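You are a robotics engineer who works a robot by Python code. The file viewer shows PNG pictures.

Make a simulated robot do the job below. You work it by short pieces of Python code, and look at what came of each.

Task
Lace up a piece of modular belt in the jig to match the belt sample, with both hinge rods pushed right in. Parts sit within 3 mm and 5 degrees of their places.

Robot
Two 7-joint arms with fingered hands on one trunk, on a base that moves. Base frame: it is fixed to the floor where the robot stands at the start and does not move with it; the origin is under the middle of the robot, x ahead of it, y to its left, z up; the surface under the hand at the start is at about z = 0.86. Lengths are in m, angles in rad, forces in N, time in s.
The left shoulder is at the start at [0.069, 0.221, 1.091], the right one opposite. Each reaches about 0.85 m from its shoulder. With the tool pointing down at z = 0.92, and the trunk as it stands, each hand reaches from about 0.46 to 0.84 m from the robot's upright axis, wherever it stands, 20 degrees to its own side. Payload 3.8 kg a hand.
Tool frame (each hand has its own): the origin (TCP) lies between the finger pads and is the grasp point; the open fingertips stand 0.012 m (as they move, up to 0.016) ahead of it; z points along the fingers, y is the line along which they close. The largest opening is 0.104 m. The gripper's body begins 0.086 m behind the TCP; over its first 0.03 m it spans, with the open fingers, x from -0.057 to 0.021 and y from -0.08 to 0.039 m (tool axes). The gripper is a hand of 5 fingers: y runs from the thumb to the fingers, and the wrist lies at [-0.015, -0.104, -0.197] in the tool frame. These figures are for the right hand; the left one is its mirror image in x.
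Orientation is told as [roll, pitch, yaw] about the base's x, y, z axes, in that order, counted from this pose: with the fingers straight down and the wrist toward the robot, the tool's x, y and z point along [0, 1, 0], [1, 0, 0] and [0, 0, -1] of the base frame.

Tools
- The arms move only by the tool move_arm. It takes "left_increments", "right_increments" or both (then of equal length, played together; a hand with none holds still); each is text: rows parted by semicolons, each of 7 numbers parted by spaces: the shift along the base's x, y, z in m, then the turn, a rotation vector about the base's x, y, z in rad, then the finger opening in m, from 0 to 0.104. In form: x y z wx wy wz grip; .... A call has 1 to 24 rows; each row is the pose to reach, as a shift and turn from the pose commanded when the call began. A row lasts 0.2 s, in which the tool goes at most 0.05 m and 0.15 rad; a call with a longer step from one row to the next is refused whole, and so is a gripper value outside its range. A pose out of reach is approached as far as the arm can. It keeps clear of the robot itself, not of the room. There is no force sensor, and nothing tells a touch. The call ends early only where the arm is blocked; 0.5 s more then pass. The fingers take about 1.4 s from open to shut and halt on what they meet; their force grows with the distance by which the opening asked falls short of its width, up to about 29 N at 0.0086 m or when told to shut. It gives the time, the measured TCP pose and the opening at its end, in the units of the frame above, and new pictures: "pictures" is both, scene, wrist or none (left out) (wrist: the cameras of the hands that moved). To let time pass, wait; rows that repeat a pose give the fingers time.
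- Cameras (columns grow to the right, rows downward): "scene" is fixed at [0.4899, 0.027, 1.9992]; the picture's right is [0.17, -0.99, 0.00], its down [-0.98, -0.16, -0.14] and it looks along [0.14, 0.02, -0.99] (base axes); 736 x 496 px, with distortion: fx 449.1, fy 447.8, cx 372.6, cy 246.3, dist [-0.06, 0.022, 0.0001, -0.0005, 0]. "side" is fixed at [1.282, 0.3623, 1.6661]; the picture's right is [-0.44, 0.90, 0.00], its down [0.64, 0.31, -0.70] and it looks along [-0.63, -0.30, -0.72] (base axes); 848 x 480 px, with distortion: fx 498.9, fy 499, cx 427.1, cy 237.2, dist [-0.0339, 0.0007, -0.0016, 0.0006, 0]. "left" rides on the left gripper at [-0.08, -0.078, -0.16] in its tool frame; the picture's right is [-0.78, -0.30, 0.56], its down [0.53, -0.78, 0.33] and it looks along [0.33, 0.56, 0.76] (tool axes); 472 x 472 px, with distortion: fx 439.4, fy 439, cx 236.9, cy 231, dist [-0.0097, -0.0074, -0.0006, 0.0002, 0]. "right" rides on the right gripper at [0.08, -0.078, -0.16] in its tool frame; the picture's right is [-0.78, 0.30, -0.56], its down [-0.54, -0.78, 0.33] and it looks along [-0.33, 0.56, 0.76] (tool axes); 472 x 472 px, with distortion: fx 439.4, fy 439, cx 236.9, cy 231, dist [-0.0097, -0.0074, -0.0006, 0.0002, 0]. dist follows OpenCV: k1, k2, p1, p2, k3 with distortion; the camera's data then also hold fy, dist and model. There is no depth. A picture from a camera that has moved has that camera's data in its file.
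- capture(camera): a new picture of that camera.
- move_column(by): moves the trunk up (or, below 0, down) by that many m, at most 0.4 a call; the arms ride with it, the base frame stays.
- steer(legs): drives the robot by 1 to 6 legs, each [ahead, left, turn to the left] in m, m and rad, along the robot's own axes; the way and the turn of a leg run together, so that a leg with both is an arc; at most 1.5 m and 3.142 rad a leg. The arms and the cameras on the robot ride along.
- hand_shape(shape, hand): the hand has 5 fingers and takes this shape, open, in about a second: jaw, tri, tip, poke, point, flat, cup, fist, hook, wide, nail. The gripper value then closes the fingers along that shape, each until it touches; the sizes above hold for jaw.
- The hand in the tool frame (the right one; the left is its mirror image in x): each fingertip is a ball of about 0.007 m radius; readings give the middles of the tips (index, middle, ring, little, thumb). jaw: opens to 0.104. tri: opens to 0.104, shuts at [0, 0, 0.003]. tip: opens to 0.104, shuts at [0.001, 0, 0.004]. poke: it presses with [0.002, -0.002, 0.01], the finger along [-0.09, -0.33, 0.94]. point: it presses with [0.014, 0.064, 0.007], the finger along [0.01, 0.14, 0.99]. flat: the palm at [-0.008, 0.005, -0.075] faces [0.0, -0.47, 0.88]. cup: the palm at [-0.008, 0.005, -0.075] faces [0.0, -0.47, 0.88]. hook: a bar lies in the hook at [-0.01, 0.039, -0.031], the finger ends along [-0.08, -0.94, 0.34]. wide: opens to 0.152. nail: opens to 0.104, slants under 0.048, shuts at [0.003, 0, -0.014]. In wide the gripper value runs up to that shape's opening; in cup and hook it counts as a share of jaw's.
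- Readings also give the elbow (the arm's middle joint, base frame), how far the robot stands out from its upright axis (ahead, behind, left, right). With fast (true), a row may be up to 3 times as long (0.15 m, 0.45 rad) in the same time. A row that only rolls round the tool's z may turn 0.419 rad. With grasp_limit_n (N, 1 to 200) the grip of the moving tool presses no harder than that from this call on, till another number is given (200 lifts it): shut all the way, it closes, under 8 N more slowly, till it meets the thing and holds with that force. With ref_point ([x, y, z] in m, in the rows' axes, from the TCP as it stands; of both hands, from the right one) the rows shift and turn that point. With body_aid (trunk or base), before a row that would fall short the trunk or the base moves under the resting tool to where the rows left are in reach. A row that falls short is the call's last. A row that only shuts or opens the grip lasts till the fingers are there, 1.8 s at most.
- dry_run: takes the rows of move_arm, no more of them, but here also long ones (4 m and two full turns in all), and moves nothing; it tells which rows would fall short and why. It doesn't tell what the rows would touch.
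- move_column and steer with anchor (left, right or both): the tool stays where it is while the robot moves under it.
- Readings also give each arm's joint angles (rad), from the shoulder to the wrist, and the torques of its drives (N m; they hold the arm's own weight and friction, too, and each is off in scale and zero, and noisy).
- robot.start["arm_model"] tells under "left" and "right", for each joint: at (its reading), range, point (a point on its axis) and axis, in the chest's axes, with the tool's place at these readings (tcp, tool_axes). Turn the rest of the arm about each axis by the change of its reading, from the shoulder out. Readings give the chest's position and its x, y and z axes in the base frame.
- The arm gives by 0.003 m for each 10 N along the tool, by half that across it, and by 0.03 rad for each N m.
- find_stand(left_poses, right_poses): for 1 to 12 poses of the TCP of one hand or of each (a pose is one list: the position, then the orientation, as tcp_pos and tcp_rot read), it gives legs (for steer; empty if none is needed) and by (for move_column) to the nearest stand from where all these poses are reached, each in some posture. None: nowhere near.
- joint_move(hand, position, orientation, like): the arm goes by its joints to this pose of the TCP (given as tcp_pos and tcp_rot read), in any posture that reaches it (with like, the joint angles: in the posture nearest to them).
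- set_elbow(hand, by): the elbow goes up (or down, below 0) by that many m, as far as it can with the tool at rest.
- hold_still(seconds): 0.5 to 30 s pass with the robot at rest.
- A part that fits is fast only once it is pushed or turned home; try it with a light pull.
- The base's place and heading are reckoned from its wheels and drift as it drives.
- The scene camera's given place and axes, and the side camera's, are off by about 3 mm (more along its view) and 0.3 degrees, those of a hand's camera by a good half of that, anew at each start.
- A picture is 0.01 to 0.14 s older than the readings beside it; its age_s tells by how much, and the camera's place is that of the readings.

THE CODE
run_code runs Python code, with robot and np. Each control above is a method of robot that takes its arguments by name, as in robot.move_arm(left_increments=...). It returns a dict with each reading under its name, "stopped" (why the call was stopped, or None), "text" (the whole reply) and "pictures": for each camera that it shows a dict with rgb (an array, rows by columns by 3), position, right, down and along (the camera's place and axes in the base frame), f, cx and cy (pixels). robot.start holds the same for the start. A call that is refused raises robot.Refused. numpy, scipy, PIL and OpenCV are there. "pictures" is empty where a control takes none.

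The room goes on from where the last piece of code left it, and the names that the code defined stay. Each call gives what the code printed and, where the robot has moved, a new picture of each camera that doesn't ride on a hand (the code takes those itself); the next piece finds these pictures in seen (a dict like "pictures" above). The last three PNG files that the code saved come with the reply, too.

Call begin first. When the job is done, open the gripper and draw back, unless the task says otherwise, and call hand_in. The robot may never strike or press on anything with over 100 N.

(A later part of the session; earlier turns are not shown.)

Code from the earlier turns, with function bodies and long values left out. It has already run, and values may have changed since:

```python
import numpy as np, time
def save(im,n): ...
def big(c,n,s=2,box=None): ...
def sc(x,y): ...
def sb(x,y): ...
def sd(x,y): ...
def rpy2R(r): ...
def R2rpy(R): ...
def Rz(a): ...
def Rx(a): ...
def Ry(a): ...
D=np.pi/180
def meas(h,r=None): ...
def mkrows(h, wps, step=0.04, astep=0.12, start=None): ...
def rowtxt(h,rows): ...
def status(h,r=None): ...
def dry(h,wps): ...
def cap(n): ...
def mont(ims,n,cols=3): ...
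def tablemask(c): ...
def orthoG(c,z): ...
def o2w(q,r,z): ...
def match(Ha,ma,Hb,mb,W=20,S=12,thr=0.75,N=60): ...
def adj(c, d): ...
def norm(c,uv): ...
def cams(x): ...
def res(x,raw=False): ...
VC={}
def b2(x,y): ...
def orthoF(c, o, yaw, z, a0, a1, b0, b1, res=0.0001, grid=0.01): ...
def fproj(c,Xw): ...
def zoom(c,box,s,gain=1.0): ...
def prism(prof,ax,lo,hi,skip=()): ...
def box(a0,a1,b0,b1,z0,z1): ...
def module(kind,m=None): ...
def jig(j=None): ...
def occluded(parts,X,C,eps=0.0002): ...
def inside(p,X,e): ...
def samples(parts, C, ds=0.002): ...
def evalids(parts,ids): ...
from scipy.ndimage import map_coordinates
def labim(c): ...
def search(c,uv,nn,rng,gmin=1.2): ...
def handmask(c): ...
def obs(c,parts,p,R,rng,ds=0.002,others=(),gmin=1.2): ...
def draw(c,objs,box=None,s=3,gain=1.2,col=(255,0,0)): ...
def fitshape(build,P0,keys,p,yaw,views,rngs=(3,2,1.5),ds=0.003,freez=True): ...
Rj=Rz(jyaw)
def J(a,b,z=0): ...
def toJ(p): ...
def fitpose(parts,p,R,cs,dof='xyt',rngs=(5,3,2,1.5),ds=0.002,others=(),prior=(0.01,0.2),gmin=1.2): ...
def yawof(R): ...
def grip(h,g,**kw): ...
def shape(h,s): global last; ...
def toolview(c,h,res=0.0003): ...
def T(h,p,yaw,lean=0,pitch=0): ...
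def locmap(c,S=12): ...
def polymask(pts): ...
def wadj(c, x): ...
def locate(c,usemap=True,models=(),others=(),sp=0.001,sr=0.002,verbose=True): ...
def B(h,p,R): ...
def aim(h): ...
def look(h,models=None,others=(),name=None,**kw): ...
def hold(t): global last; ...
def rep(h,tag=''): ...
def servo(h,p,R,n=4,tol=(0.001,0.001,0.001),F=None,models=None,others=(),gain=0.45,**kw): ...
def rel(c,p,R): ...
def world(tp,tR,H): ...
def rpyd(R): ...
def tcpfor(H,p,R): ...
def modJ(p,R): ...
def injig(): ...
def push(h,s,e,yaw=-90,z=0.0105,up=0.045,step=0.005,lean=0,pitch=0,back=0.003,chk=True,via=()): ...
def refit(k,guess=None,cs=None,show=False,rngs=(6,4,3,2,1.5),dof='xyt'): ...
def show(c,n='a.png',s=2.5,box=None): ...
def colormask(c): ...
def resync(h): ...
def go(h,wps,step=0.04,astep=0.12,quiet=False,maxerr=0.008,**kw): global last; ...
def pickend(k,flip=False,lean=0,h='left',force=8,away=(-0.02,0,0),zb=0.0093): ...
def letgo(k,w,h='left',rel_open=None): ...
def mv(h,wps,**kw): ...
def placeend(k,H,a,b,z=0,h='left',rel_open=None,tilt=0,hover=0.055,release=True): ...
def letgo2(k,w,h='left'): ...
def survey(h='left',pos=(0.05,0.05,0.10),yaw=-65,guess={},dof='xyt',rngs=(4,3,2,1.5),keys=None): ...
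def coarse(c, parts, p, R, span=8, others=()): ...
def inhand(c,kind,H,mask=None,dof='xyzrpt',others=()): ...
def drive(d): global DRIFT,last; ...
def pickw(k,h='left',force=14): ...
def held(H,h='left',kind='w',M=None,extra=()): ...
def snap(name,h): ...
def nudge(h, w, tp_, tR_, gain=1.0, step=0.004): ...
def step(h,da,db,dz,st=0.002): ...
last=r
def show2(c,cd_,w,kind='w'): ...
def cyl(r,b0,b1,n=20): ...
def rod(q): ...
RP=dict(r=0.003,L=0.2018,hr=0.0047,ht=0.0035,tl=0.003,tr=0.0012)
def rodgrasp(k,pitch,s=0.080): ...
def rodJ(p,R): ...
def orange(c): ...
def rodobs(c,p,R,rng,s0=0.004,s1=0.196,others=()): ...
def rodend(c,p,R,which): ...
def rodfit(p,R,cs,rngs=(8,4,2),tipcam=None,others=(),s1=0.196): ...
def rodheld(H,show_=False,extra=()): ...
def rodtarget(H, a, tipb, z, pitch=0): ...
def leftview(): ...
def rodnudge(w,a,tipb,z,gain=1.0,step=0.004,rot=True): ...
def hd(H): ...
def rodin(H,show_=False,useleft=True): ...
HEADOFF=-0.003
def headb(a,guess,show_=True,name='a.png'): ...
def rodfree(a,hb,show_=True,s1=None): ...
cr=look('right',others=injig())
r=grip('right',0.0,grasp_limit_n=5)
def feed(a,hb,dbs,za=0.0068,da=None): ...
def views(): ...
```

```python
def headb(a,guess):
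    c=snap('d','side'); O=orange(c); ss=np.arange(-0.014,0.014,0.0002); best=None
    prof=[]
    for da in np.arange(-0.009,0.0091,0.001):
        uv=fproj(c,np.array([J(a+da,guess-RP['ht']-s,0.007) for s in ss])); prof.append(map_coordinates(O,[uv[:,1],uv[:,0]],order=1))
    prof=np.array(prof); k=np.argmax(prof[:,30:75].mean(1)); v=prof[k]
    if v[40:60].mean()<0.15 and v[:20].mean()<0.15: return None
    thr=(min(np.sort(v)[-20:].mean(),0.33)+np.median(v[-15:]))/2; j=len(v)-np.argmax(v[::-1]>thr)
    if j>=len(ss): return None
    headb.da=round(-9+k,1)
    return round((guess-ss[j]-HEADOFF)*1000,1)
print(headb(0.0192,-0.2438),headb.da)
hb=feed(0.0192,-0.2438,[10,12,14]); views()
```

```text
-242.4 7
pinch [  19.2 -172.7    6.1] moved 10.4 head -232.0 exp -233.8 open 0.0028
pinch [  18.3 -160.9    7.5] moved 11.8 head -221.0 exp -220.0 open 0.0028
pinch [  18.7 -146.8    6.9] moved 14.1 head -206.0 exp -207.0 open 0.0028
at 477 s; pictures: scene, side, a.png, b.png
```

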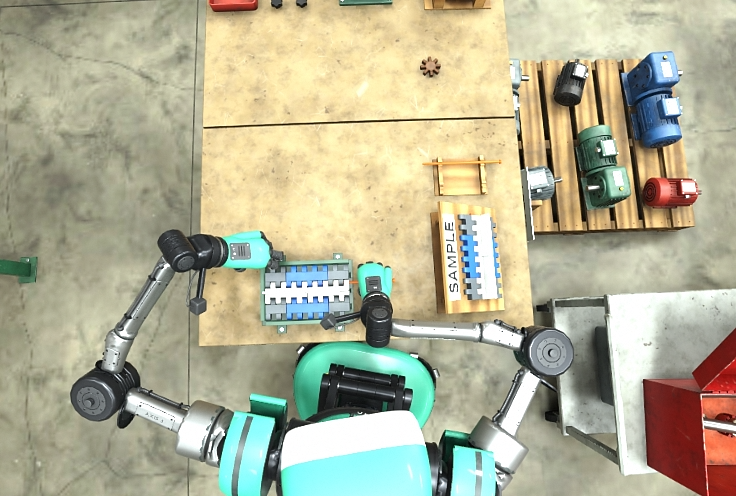

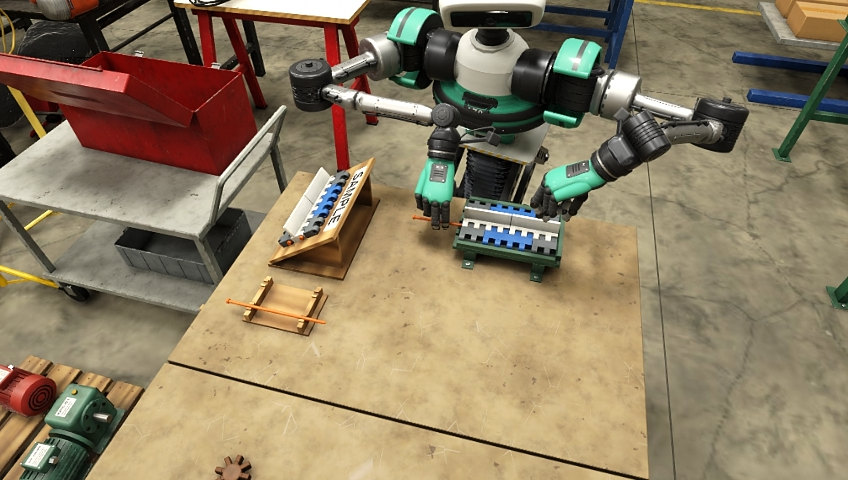

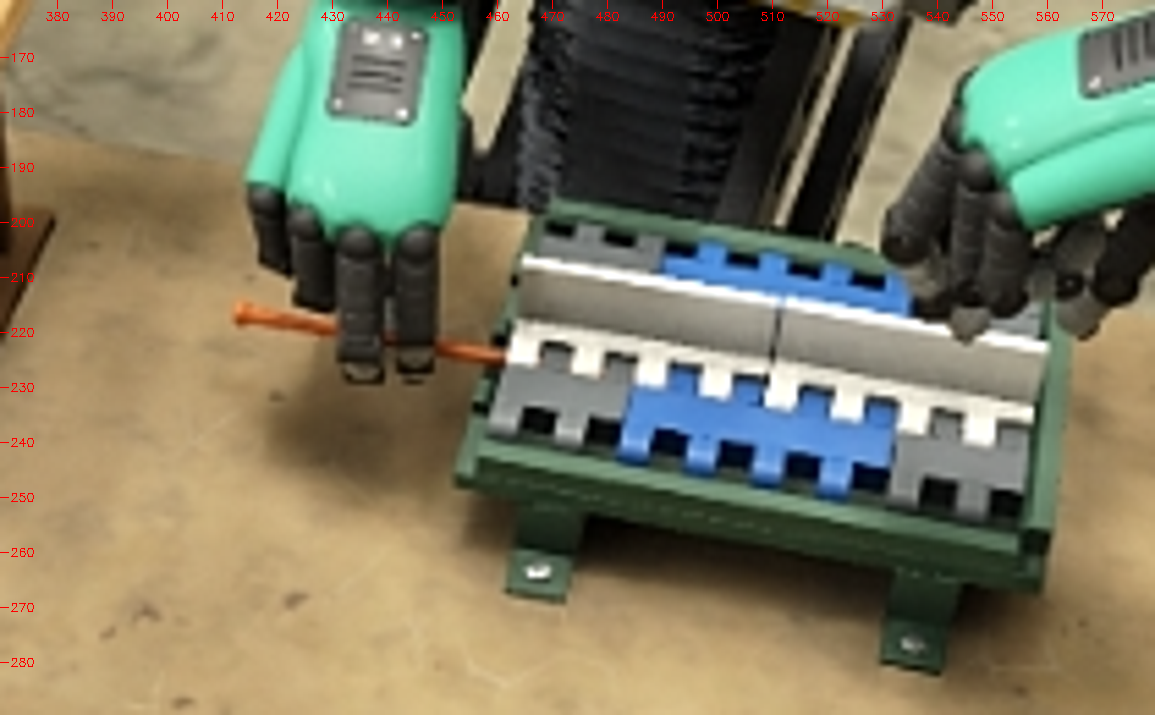

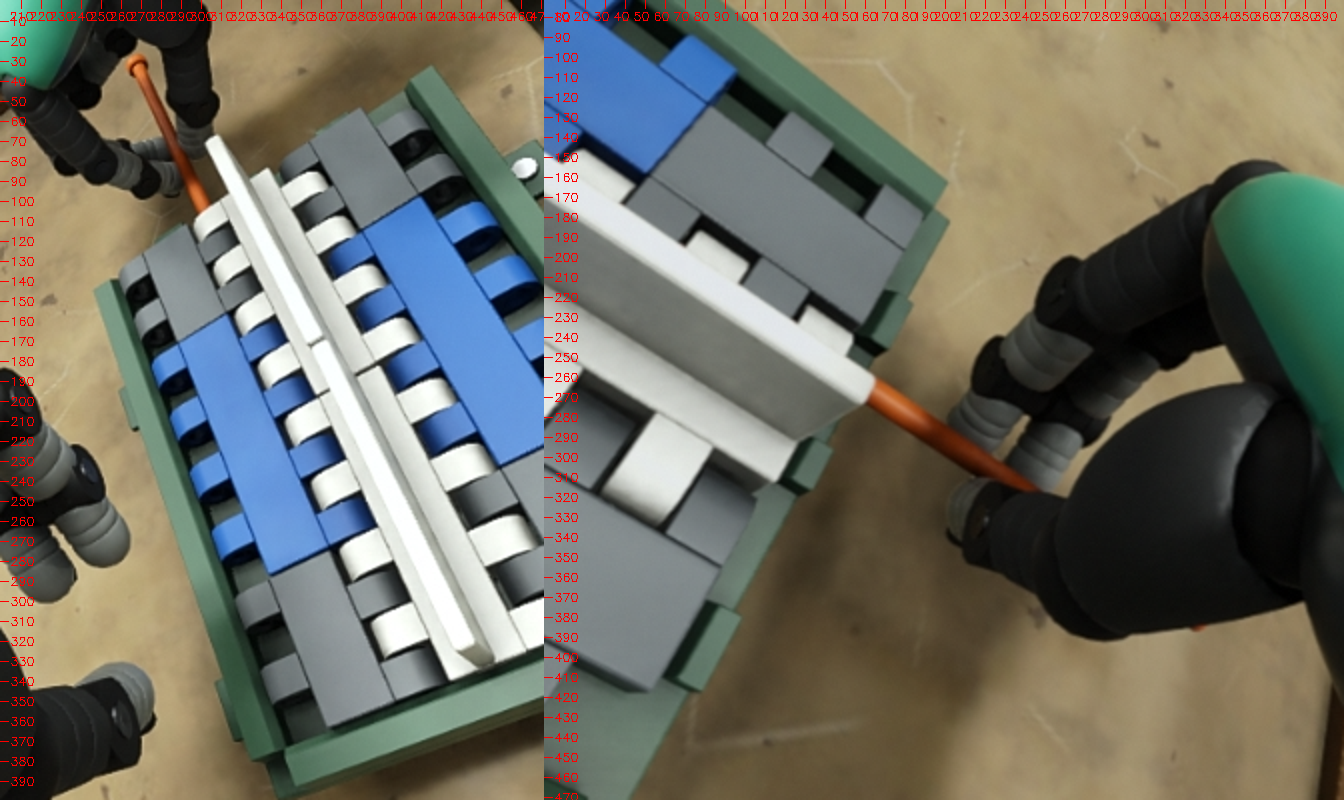

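```python
hb=feed(0.0192,hb,[15],da=0.018)
grip('right',0.016)
step('right',0,-42,0,0.012)
c,w=rodfree(0.0192,hb)
```

```text
pinch [  17.7 -131.9    6.5] moved 14.9 head -191.4 exp -191.0 open 0.0027
col tip [19.9 10.4  5. ] head [  20.1 -191.4    6.5] yaw 0.06 rise -0.44
edge tip [18.7 10.4  7.5] head [  20.3 -191.4    6.1] yaw 0.45 rise 0.38 entry [  19.6 -101.6    6.7] rod at hand [  20.1 -174.6    6.3] pinch [  18.2 -174.6    6.5]
at 481 s; pictures: scene, side, a.png, b.png
```

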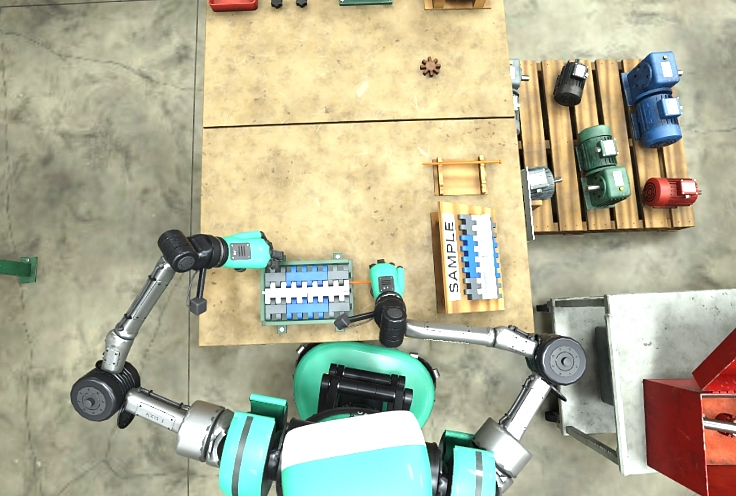

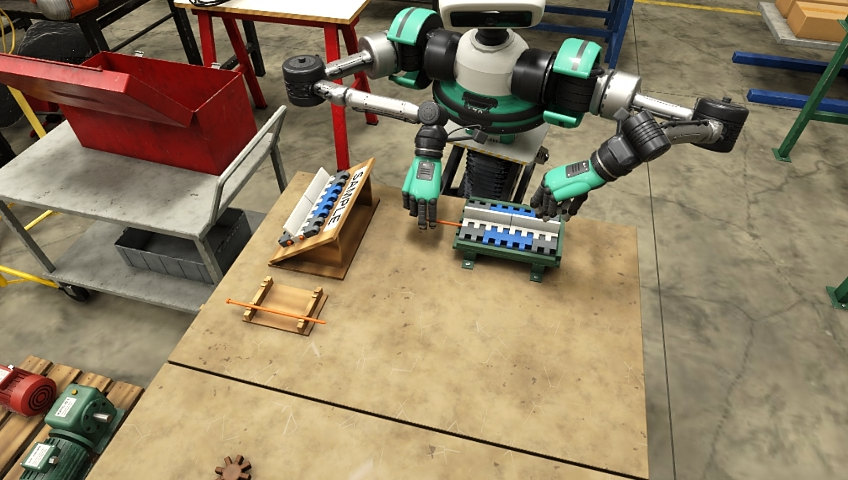

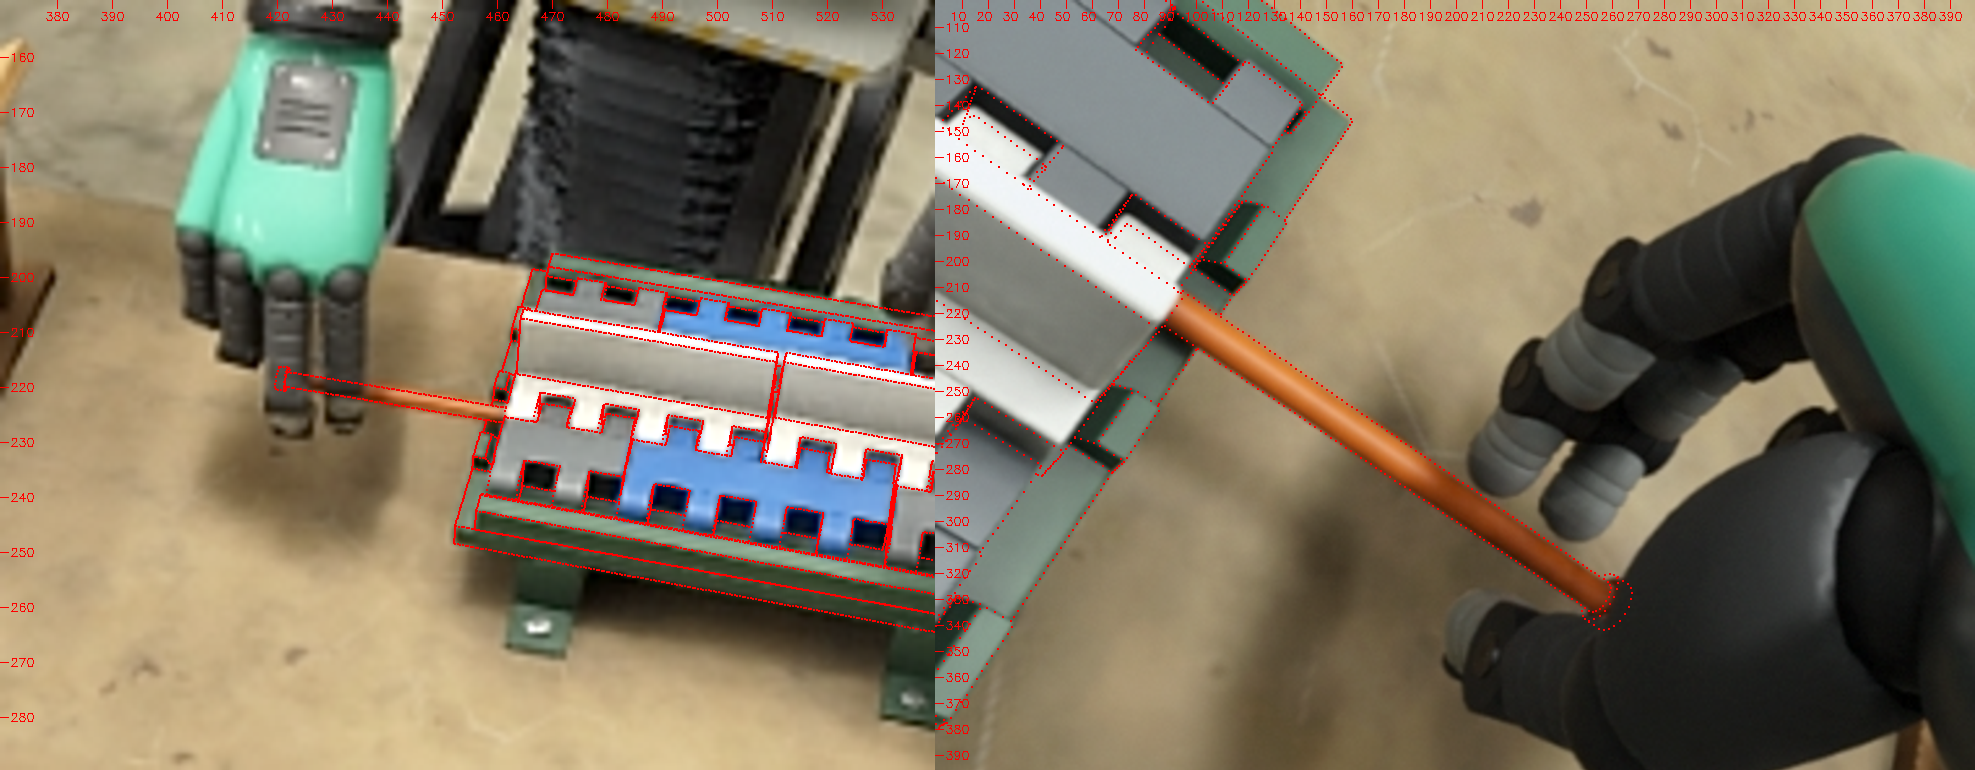

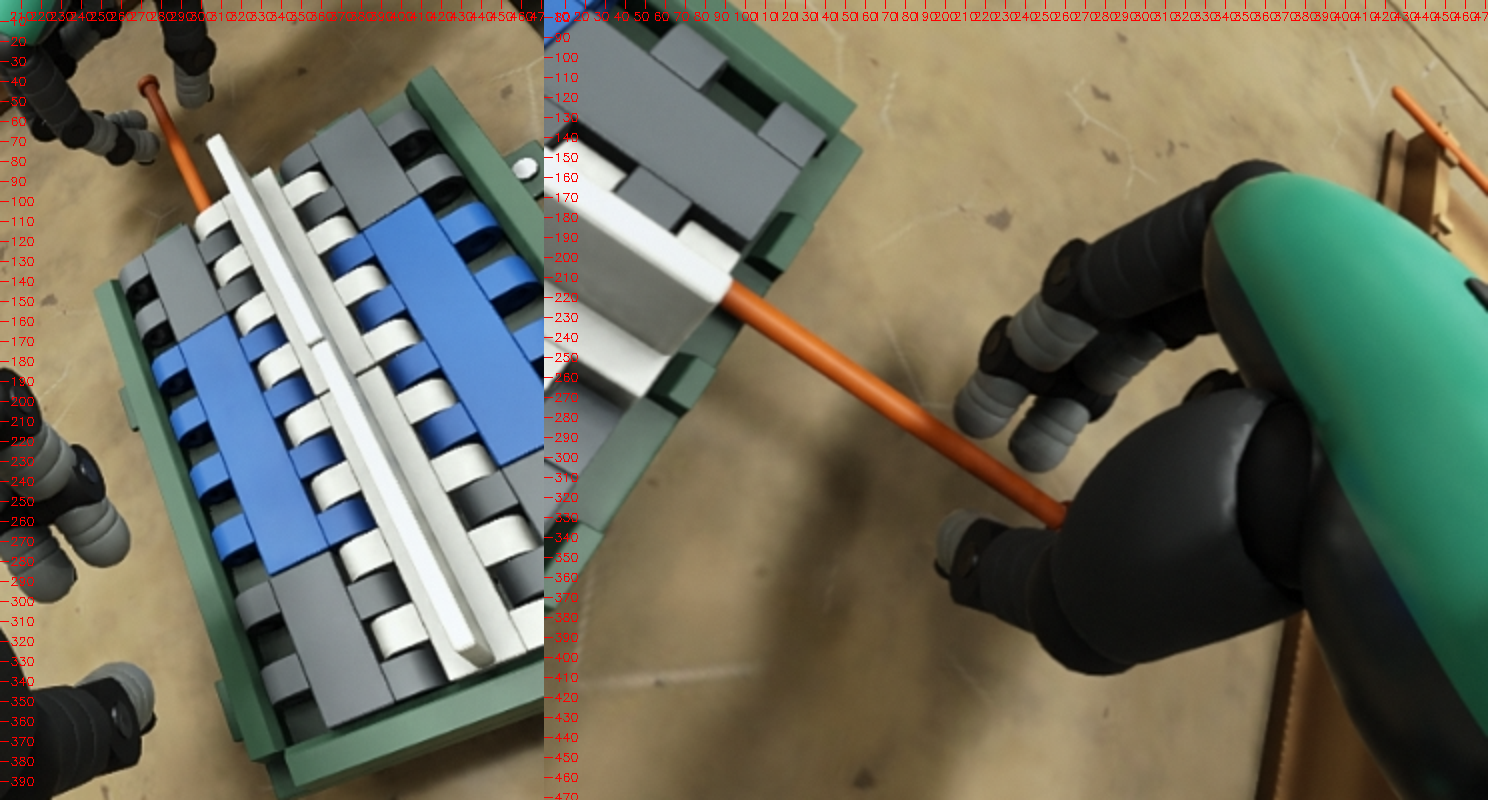

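```python
r=grip('right',0.0,grasp_limit_n=5); print(r['right_opening'],r['right_fingertips'])
def feed2(a,dbs,za=0.0068,da=None):
    for db in dbs:
        c=VC['right']; t=toJ(c['tp']+c['tR']@[0,-0.001,0.0028])
        ea=np.clip(((da if da is not None else a-0.0008)-t[0])*1000*0.6,-0.8,0.8); ez=np.clip((za-t[2])*1000*0.6,-0.8,0.8)
        step('right',ea,db,ez,0.003)
        c=look('right',others=injig()); t2=toJ(c['tp']+c['tR']@[0,-0.001,0.0028])
        print('pinch',np.round(t2*1000,1),'moved',round((t2[1]-t[1])*1000,1),'open',last['right_opening'])
if r['right_opening']>0.002:
    look('right',others=injig()); feed2(0.0192,[10,10])
views()
```

```text
0.0001 [[0.0096, 0.0054, 0.0042], [-0.0079, 0.0037, 0.0032], [-0.025, -0.0068, -0.0586], [-0.0355, -0.0081, -0.0653], [0.0009, -0.006, 0.0019]]
at 483 s; pictures: scene, side, a.png, b.png
```

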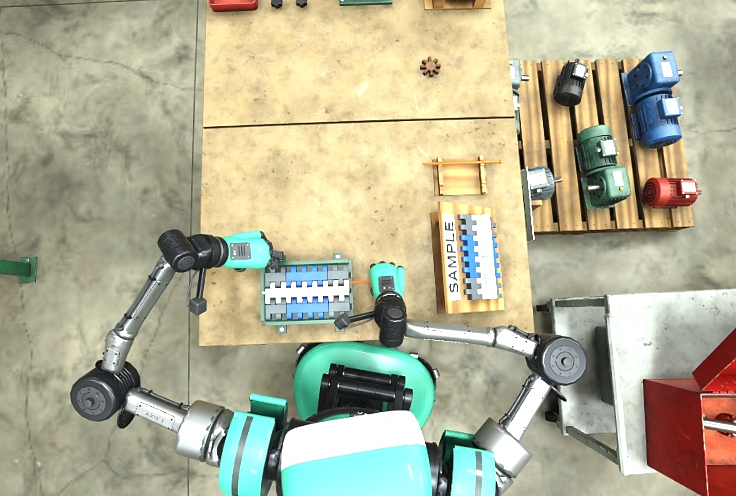

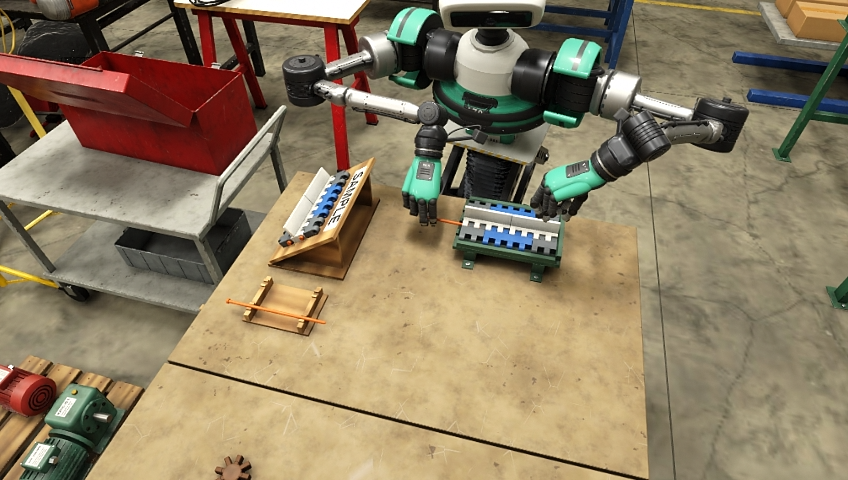

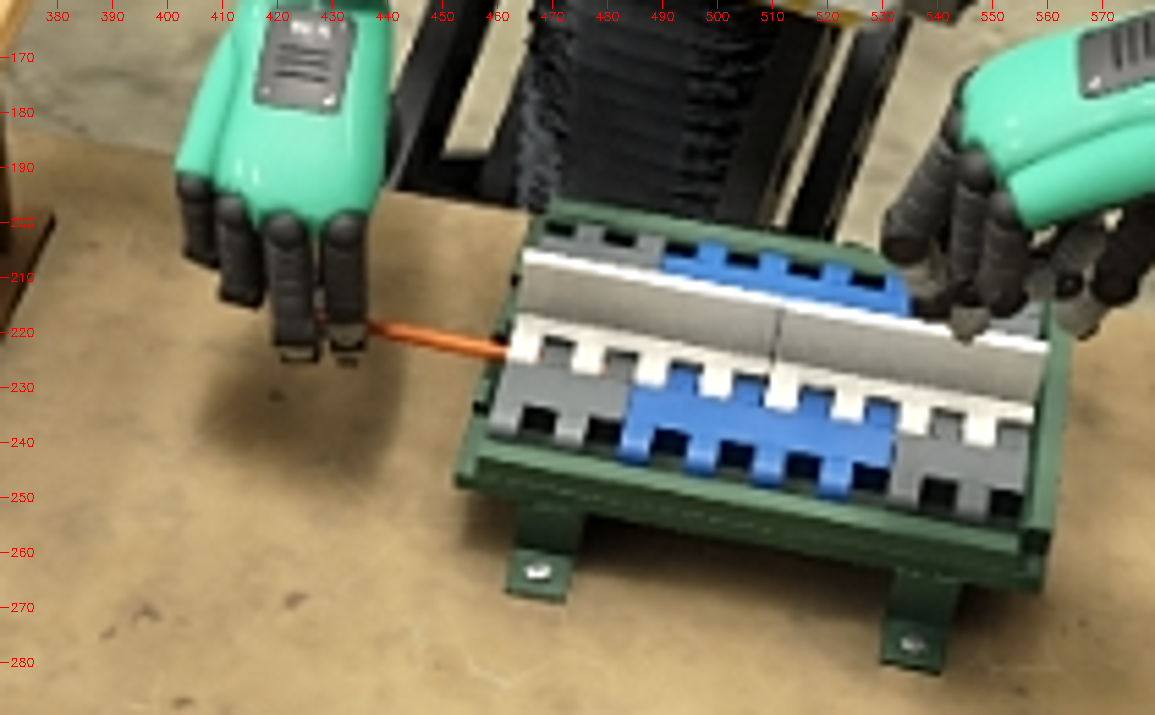

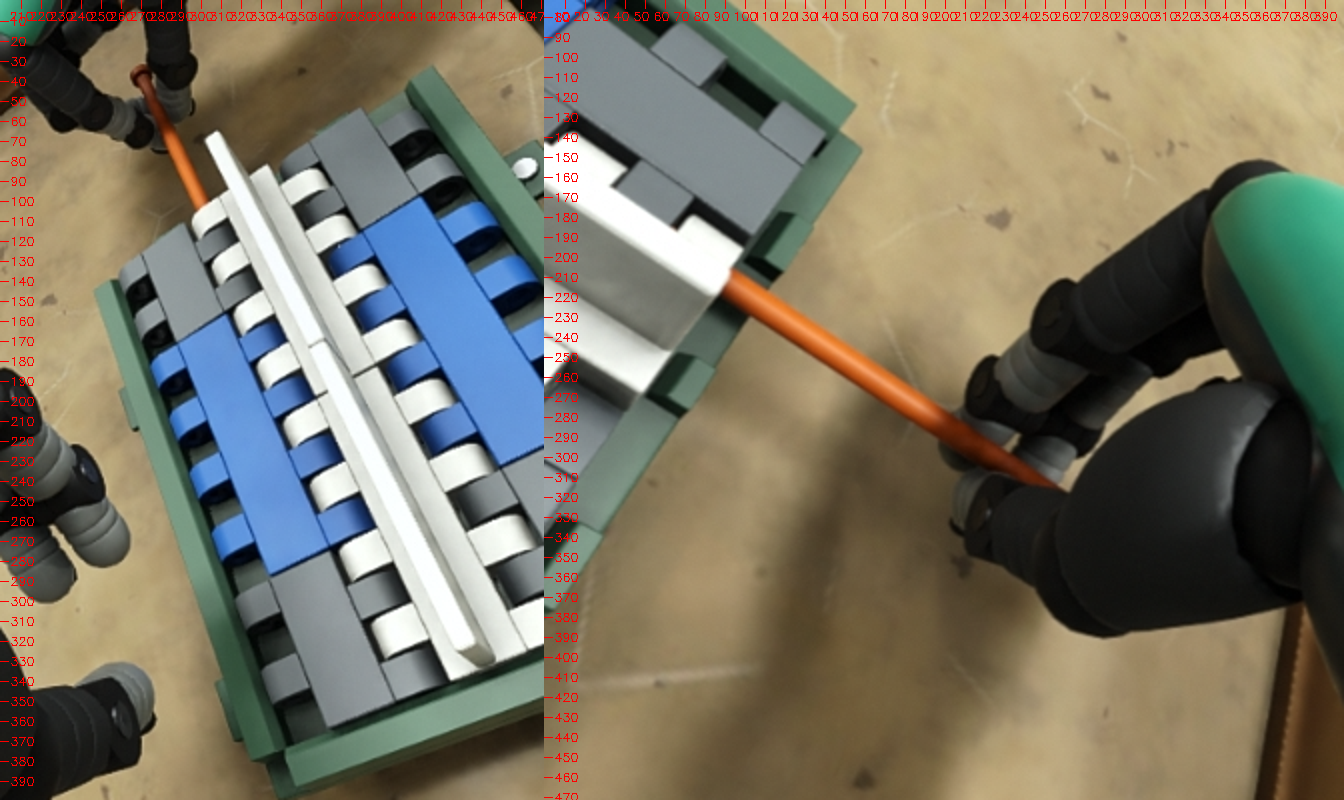

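```python
grip('right',0.018)
step('right',0,-50,0,0.012)
r=grip('right',0.0,grasp_limit_n=10); print(r['right_opening'],r['right_fingertips'])
pa,Ra=aim('right'); print('hand rpy rel jig',np.round(R2rpy(Rj.T@Ra)/D,1))
for ln in (10,15,20,-15):
    R_=Rj@rpy2R([ln*D,0,0]); print(ln,np.round(Rj.T@R_[:,2],2),dry('right',[(J(0.014,-0.122,0.012),R_,None)]).split('\n')[0])
c,w=rodfree(0.0192,-0.1914)
```

```text
0.0 [[0.0092, 0.0037, 0.0042], [-0.0093, 0.0024, 0.0042], [-0.0255, -0.0065, -0.0559], [-0.0366, -0.0083, -0.062], [-0.0004, -0.0061, 0.0028]]
hand rpy rel jig [-0.4  0.   2.5]
10 [ 0.    0.17 -0.98] every row is in reach
15 [ 0.    0.26 -0.97] every row is in reach
20 [ 0.    0.34 -0.94] every row is in reach
-15 [-0.   -0.26 -0.97] every row is in reach
col tip [18.7 10.4  8.7] head [  19.3 -191.4    5.1] yaw 0.17 rise 1.02
edge tip [19.   7.7  8.4] head [  19.2 -194.1    5.3] yaw 0.05 rise 0.89 entry [  19.1 -101.6    6.7] rod at hand [  19.2 -224.1    4.8] pinch [  19.2 -224.1    6.6]
at 487 s; pictures: scene, side, a.png, b.png
```

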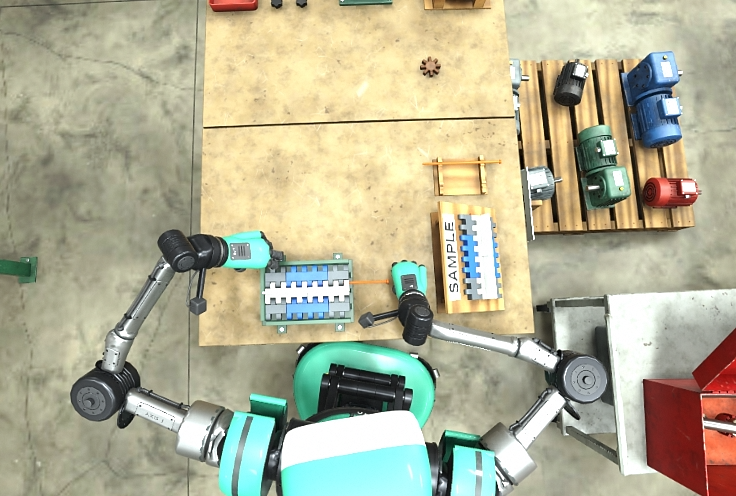

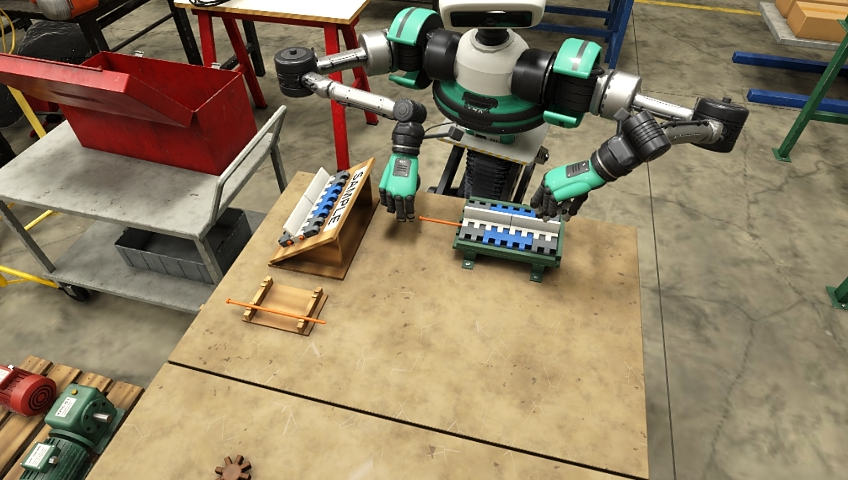

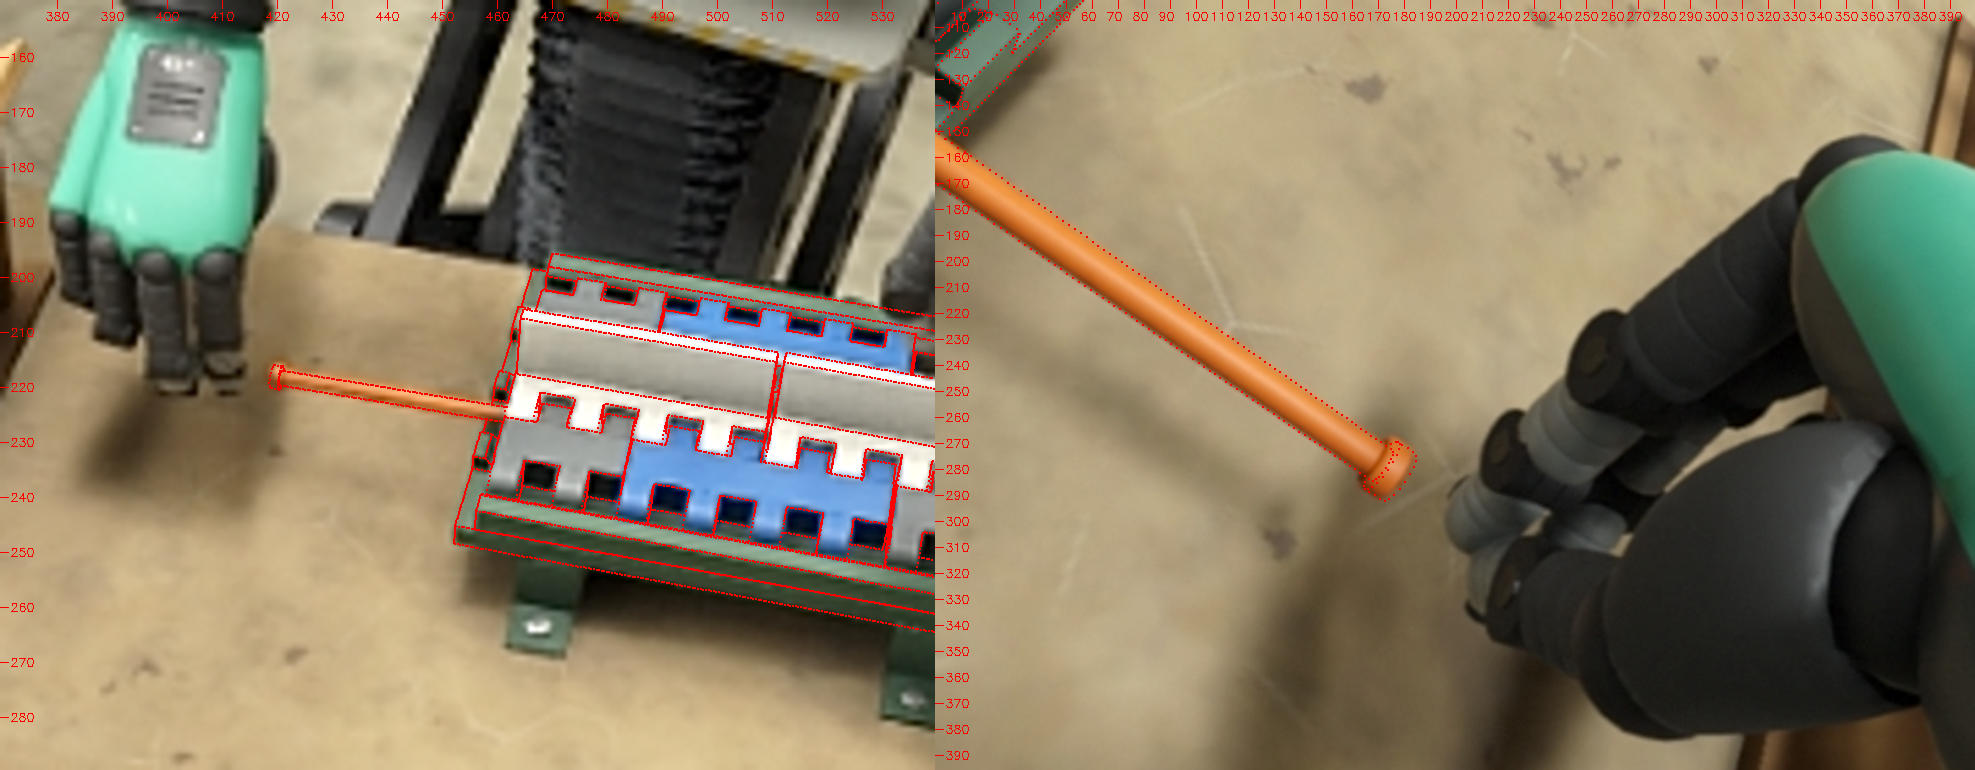

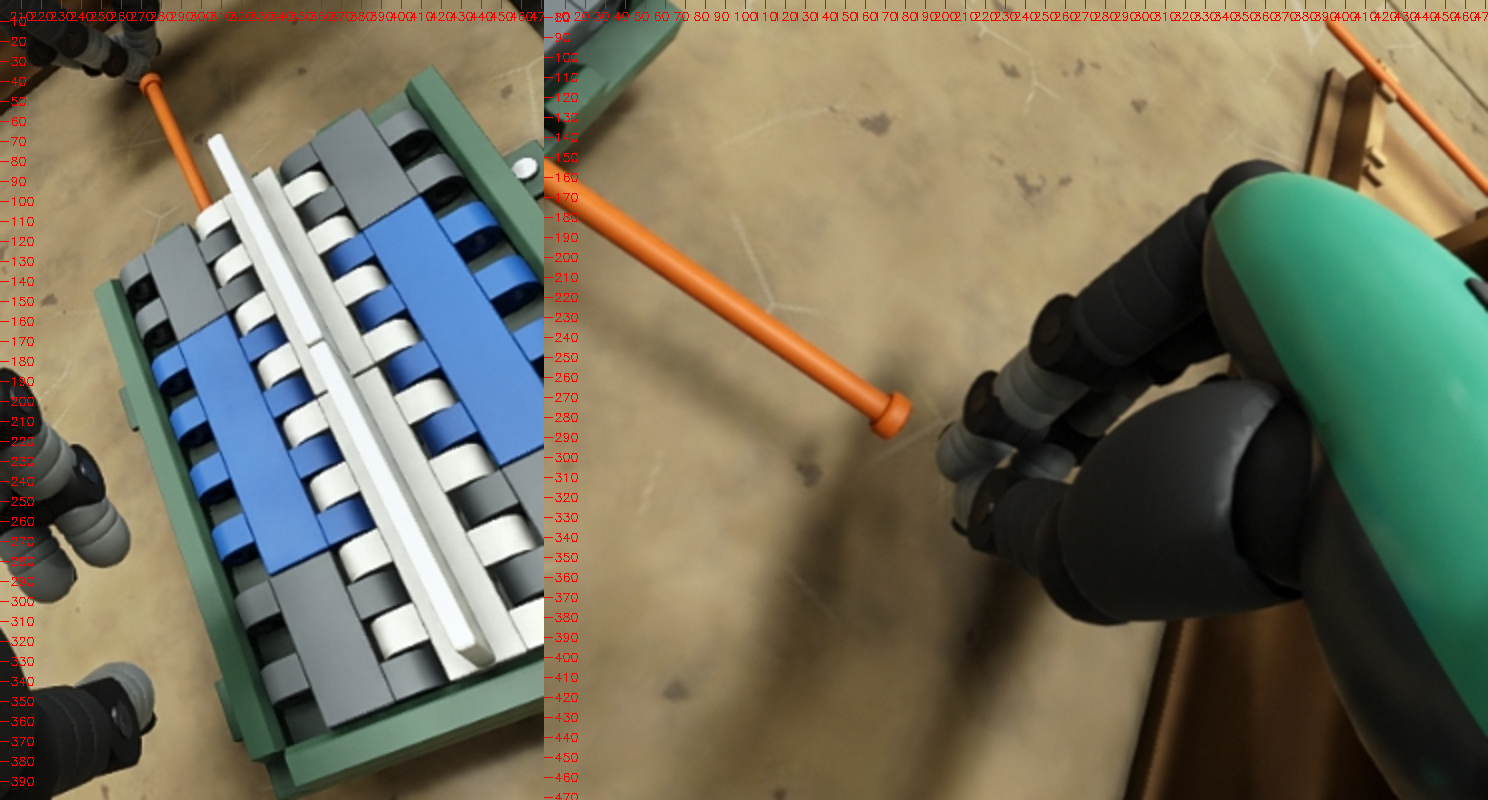

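```python
IB=np.array([0.0092,0.004,0.004])
def ball(c): return toJ(c['tp']+c['tR']@IB)
def pushrod(a,bs,z=0.0065,st=0.003,lim=5):
    for b in bs:
        t=ball(VC['right']); ea=np.clip((a-t[0])*1000*0.7,-lim,lim); ez=np.clip((z-t[2])*1000*0.7,-lim,lim)
        step('right',ea,b-t[1]*1000,ez,st)
        c=look('right',others=injig()); print('ball',np.round(ball(c)*1000,1),'index',last['right_fingertips'][0],'corr',np.round(c['corr'][:3]*1000,1))
print(np.round(ball(VC['right'])*1000,1))
pushrod(0.0192,[-210,-207],z=0.0055)
pushrod(0.0192,[-198,-188],z=0.006,lim=1)
views()
```

```text
[  23.8 -214.7    5.3]
ball [  20.8 -209.9    6.7] index [0.0075, 0.0017, 0.0046] corr [ 0.1 -1.1 -0.2]
ball [  19.6 -207.3    5.3] index [0.0075, 0.0017, 0.0046] corr [0.5 0.2 0.3]
ball [  18.6 -197.5    5.8] index [0.0075, 0.0017, 0.0046] corr [ 1.6 -1.2  0.4]
ball [  19.8 -187.5    5.3] index [0.0075, 0.0017, 0.0046] corr [-0.2 -0.5  0.1]
at 491 s; pictures: scene, side, a.png, b.png
```

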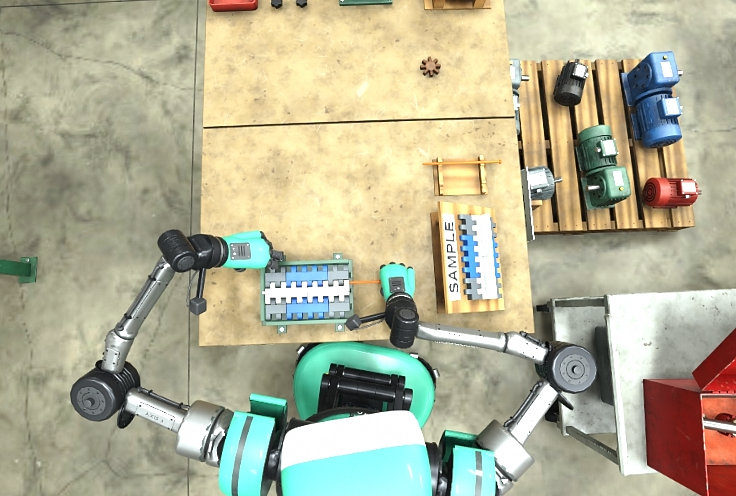

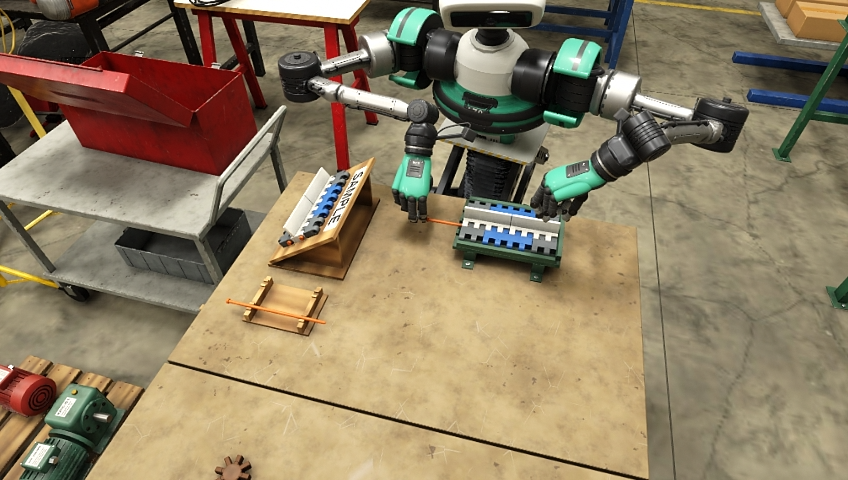

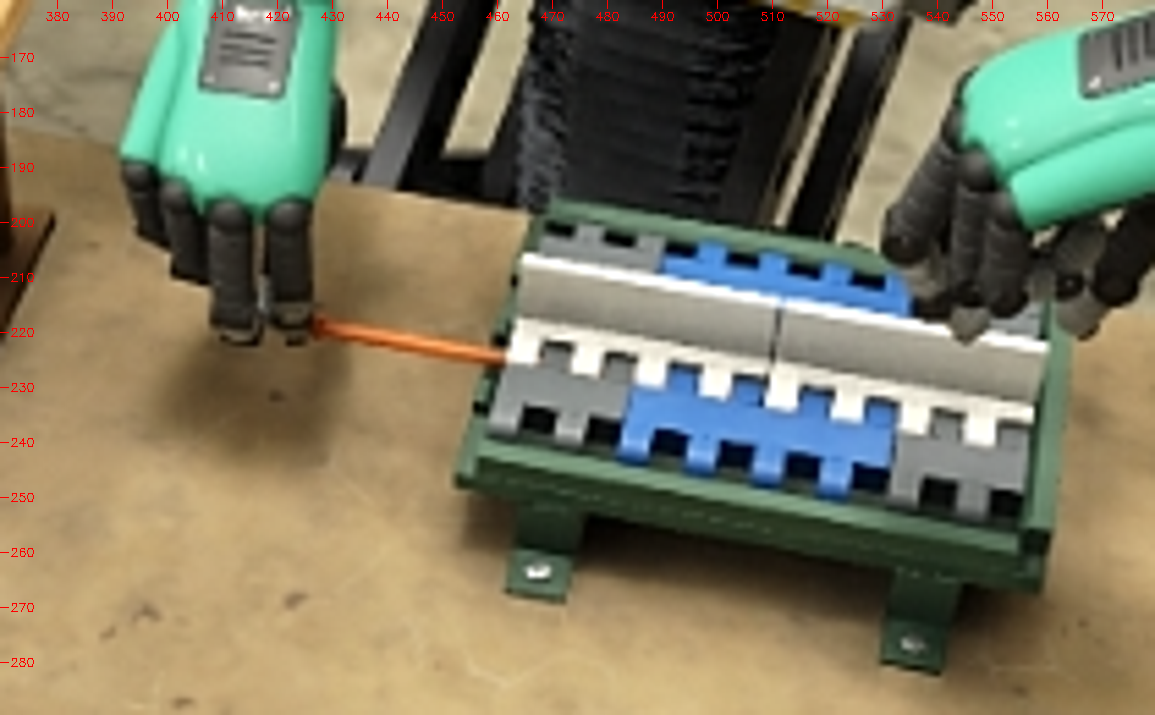

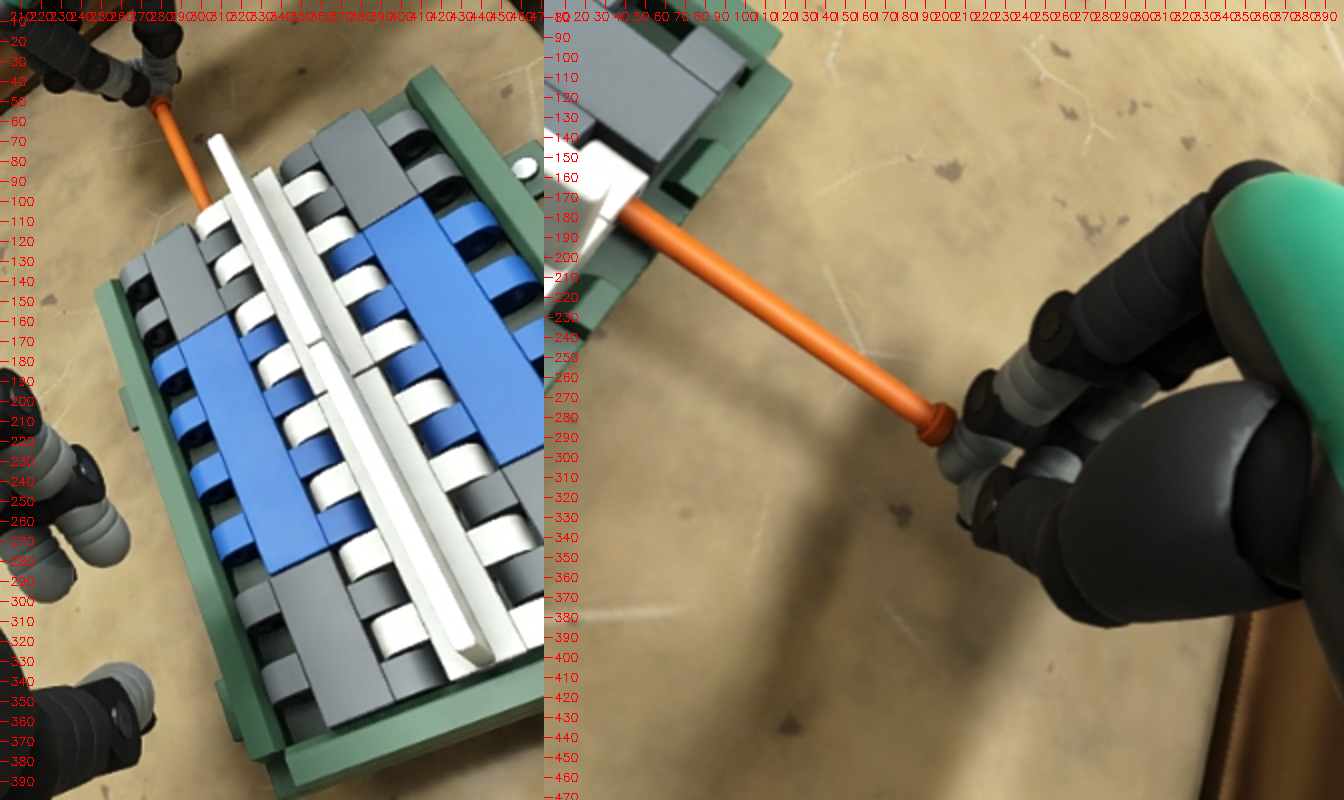

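```python
IB=np.array([0.0085,0.0025,0.0043])
def pushrod(a,bs,z=0.0065,st=0.003,lim=5,tol=2.0):
    for b in bs:
        t=ball(VC['right']); ea=np.clip((a-t[0])*1000*0.7,-lim,lim); ez=np.clip((z-t[2])*1000*0.7,-lim,lim)
        step('right',ea,b-t[1]*1000,ez,st)
        c=look('right',others=injig()); print('ball',np.round(ball(c)*1000,1),'index',last['right_fingertips'][0],'corr',np.round(c['corr'][:3]*1000,1),'tq',np.round(last['right_torques'],1) if 'right_torques' in last else '')
        if ball(c)[1]*1000<b-tol: print('LAG'); break
print([k for k in last.keys() if 'right' in k])
pushrod(0.0192,[-178,-168,-158,-148],z=0.0065,lim=1)
views()
```

```text
['right_tcp_pos', 'right_tcp_rot', 'right_opening', 'right_shape', 'right_fingertips', 'right_joint angles', 'right_joint torques', 'right_elbow', "right joints allow a turn about the tool's z of"]
ball [  17.8 -178.3    6.6] index [0.0075, 0.0017, 0.0046] corr [ 2.1 -0.5  0.6] tq 
ball [  17.8 -167.4    7.4] index [0.0075, 0.0017, 0.0046] corr [ 0.7 -0.8 -0.5] tq 
ball [  19.4 -158.1    6.3] index [0.0075, 0.0017, 0.0046] corr [ 0.9 -1.3  0.9] tq 
ball [  20.  -148.3    6.2] index [0.0075, 0.0017, 0.0046] corr [ 2.1 -0.8  0.4] tq
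at 496 s; pictures: scene, side, a.png, b.png
```

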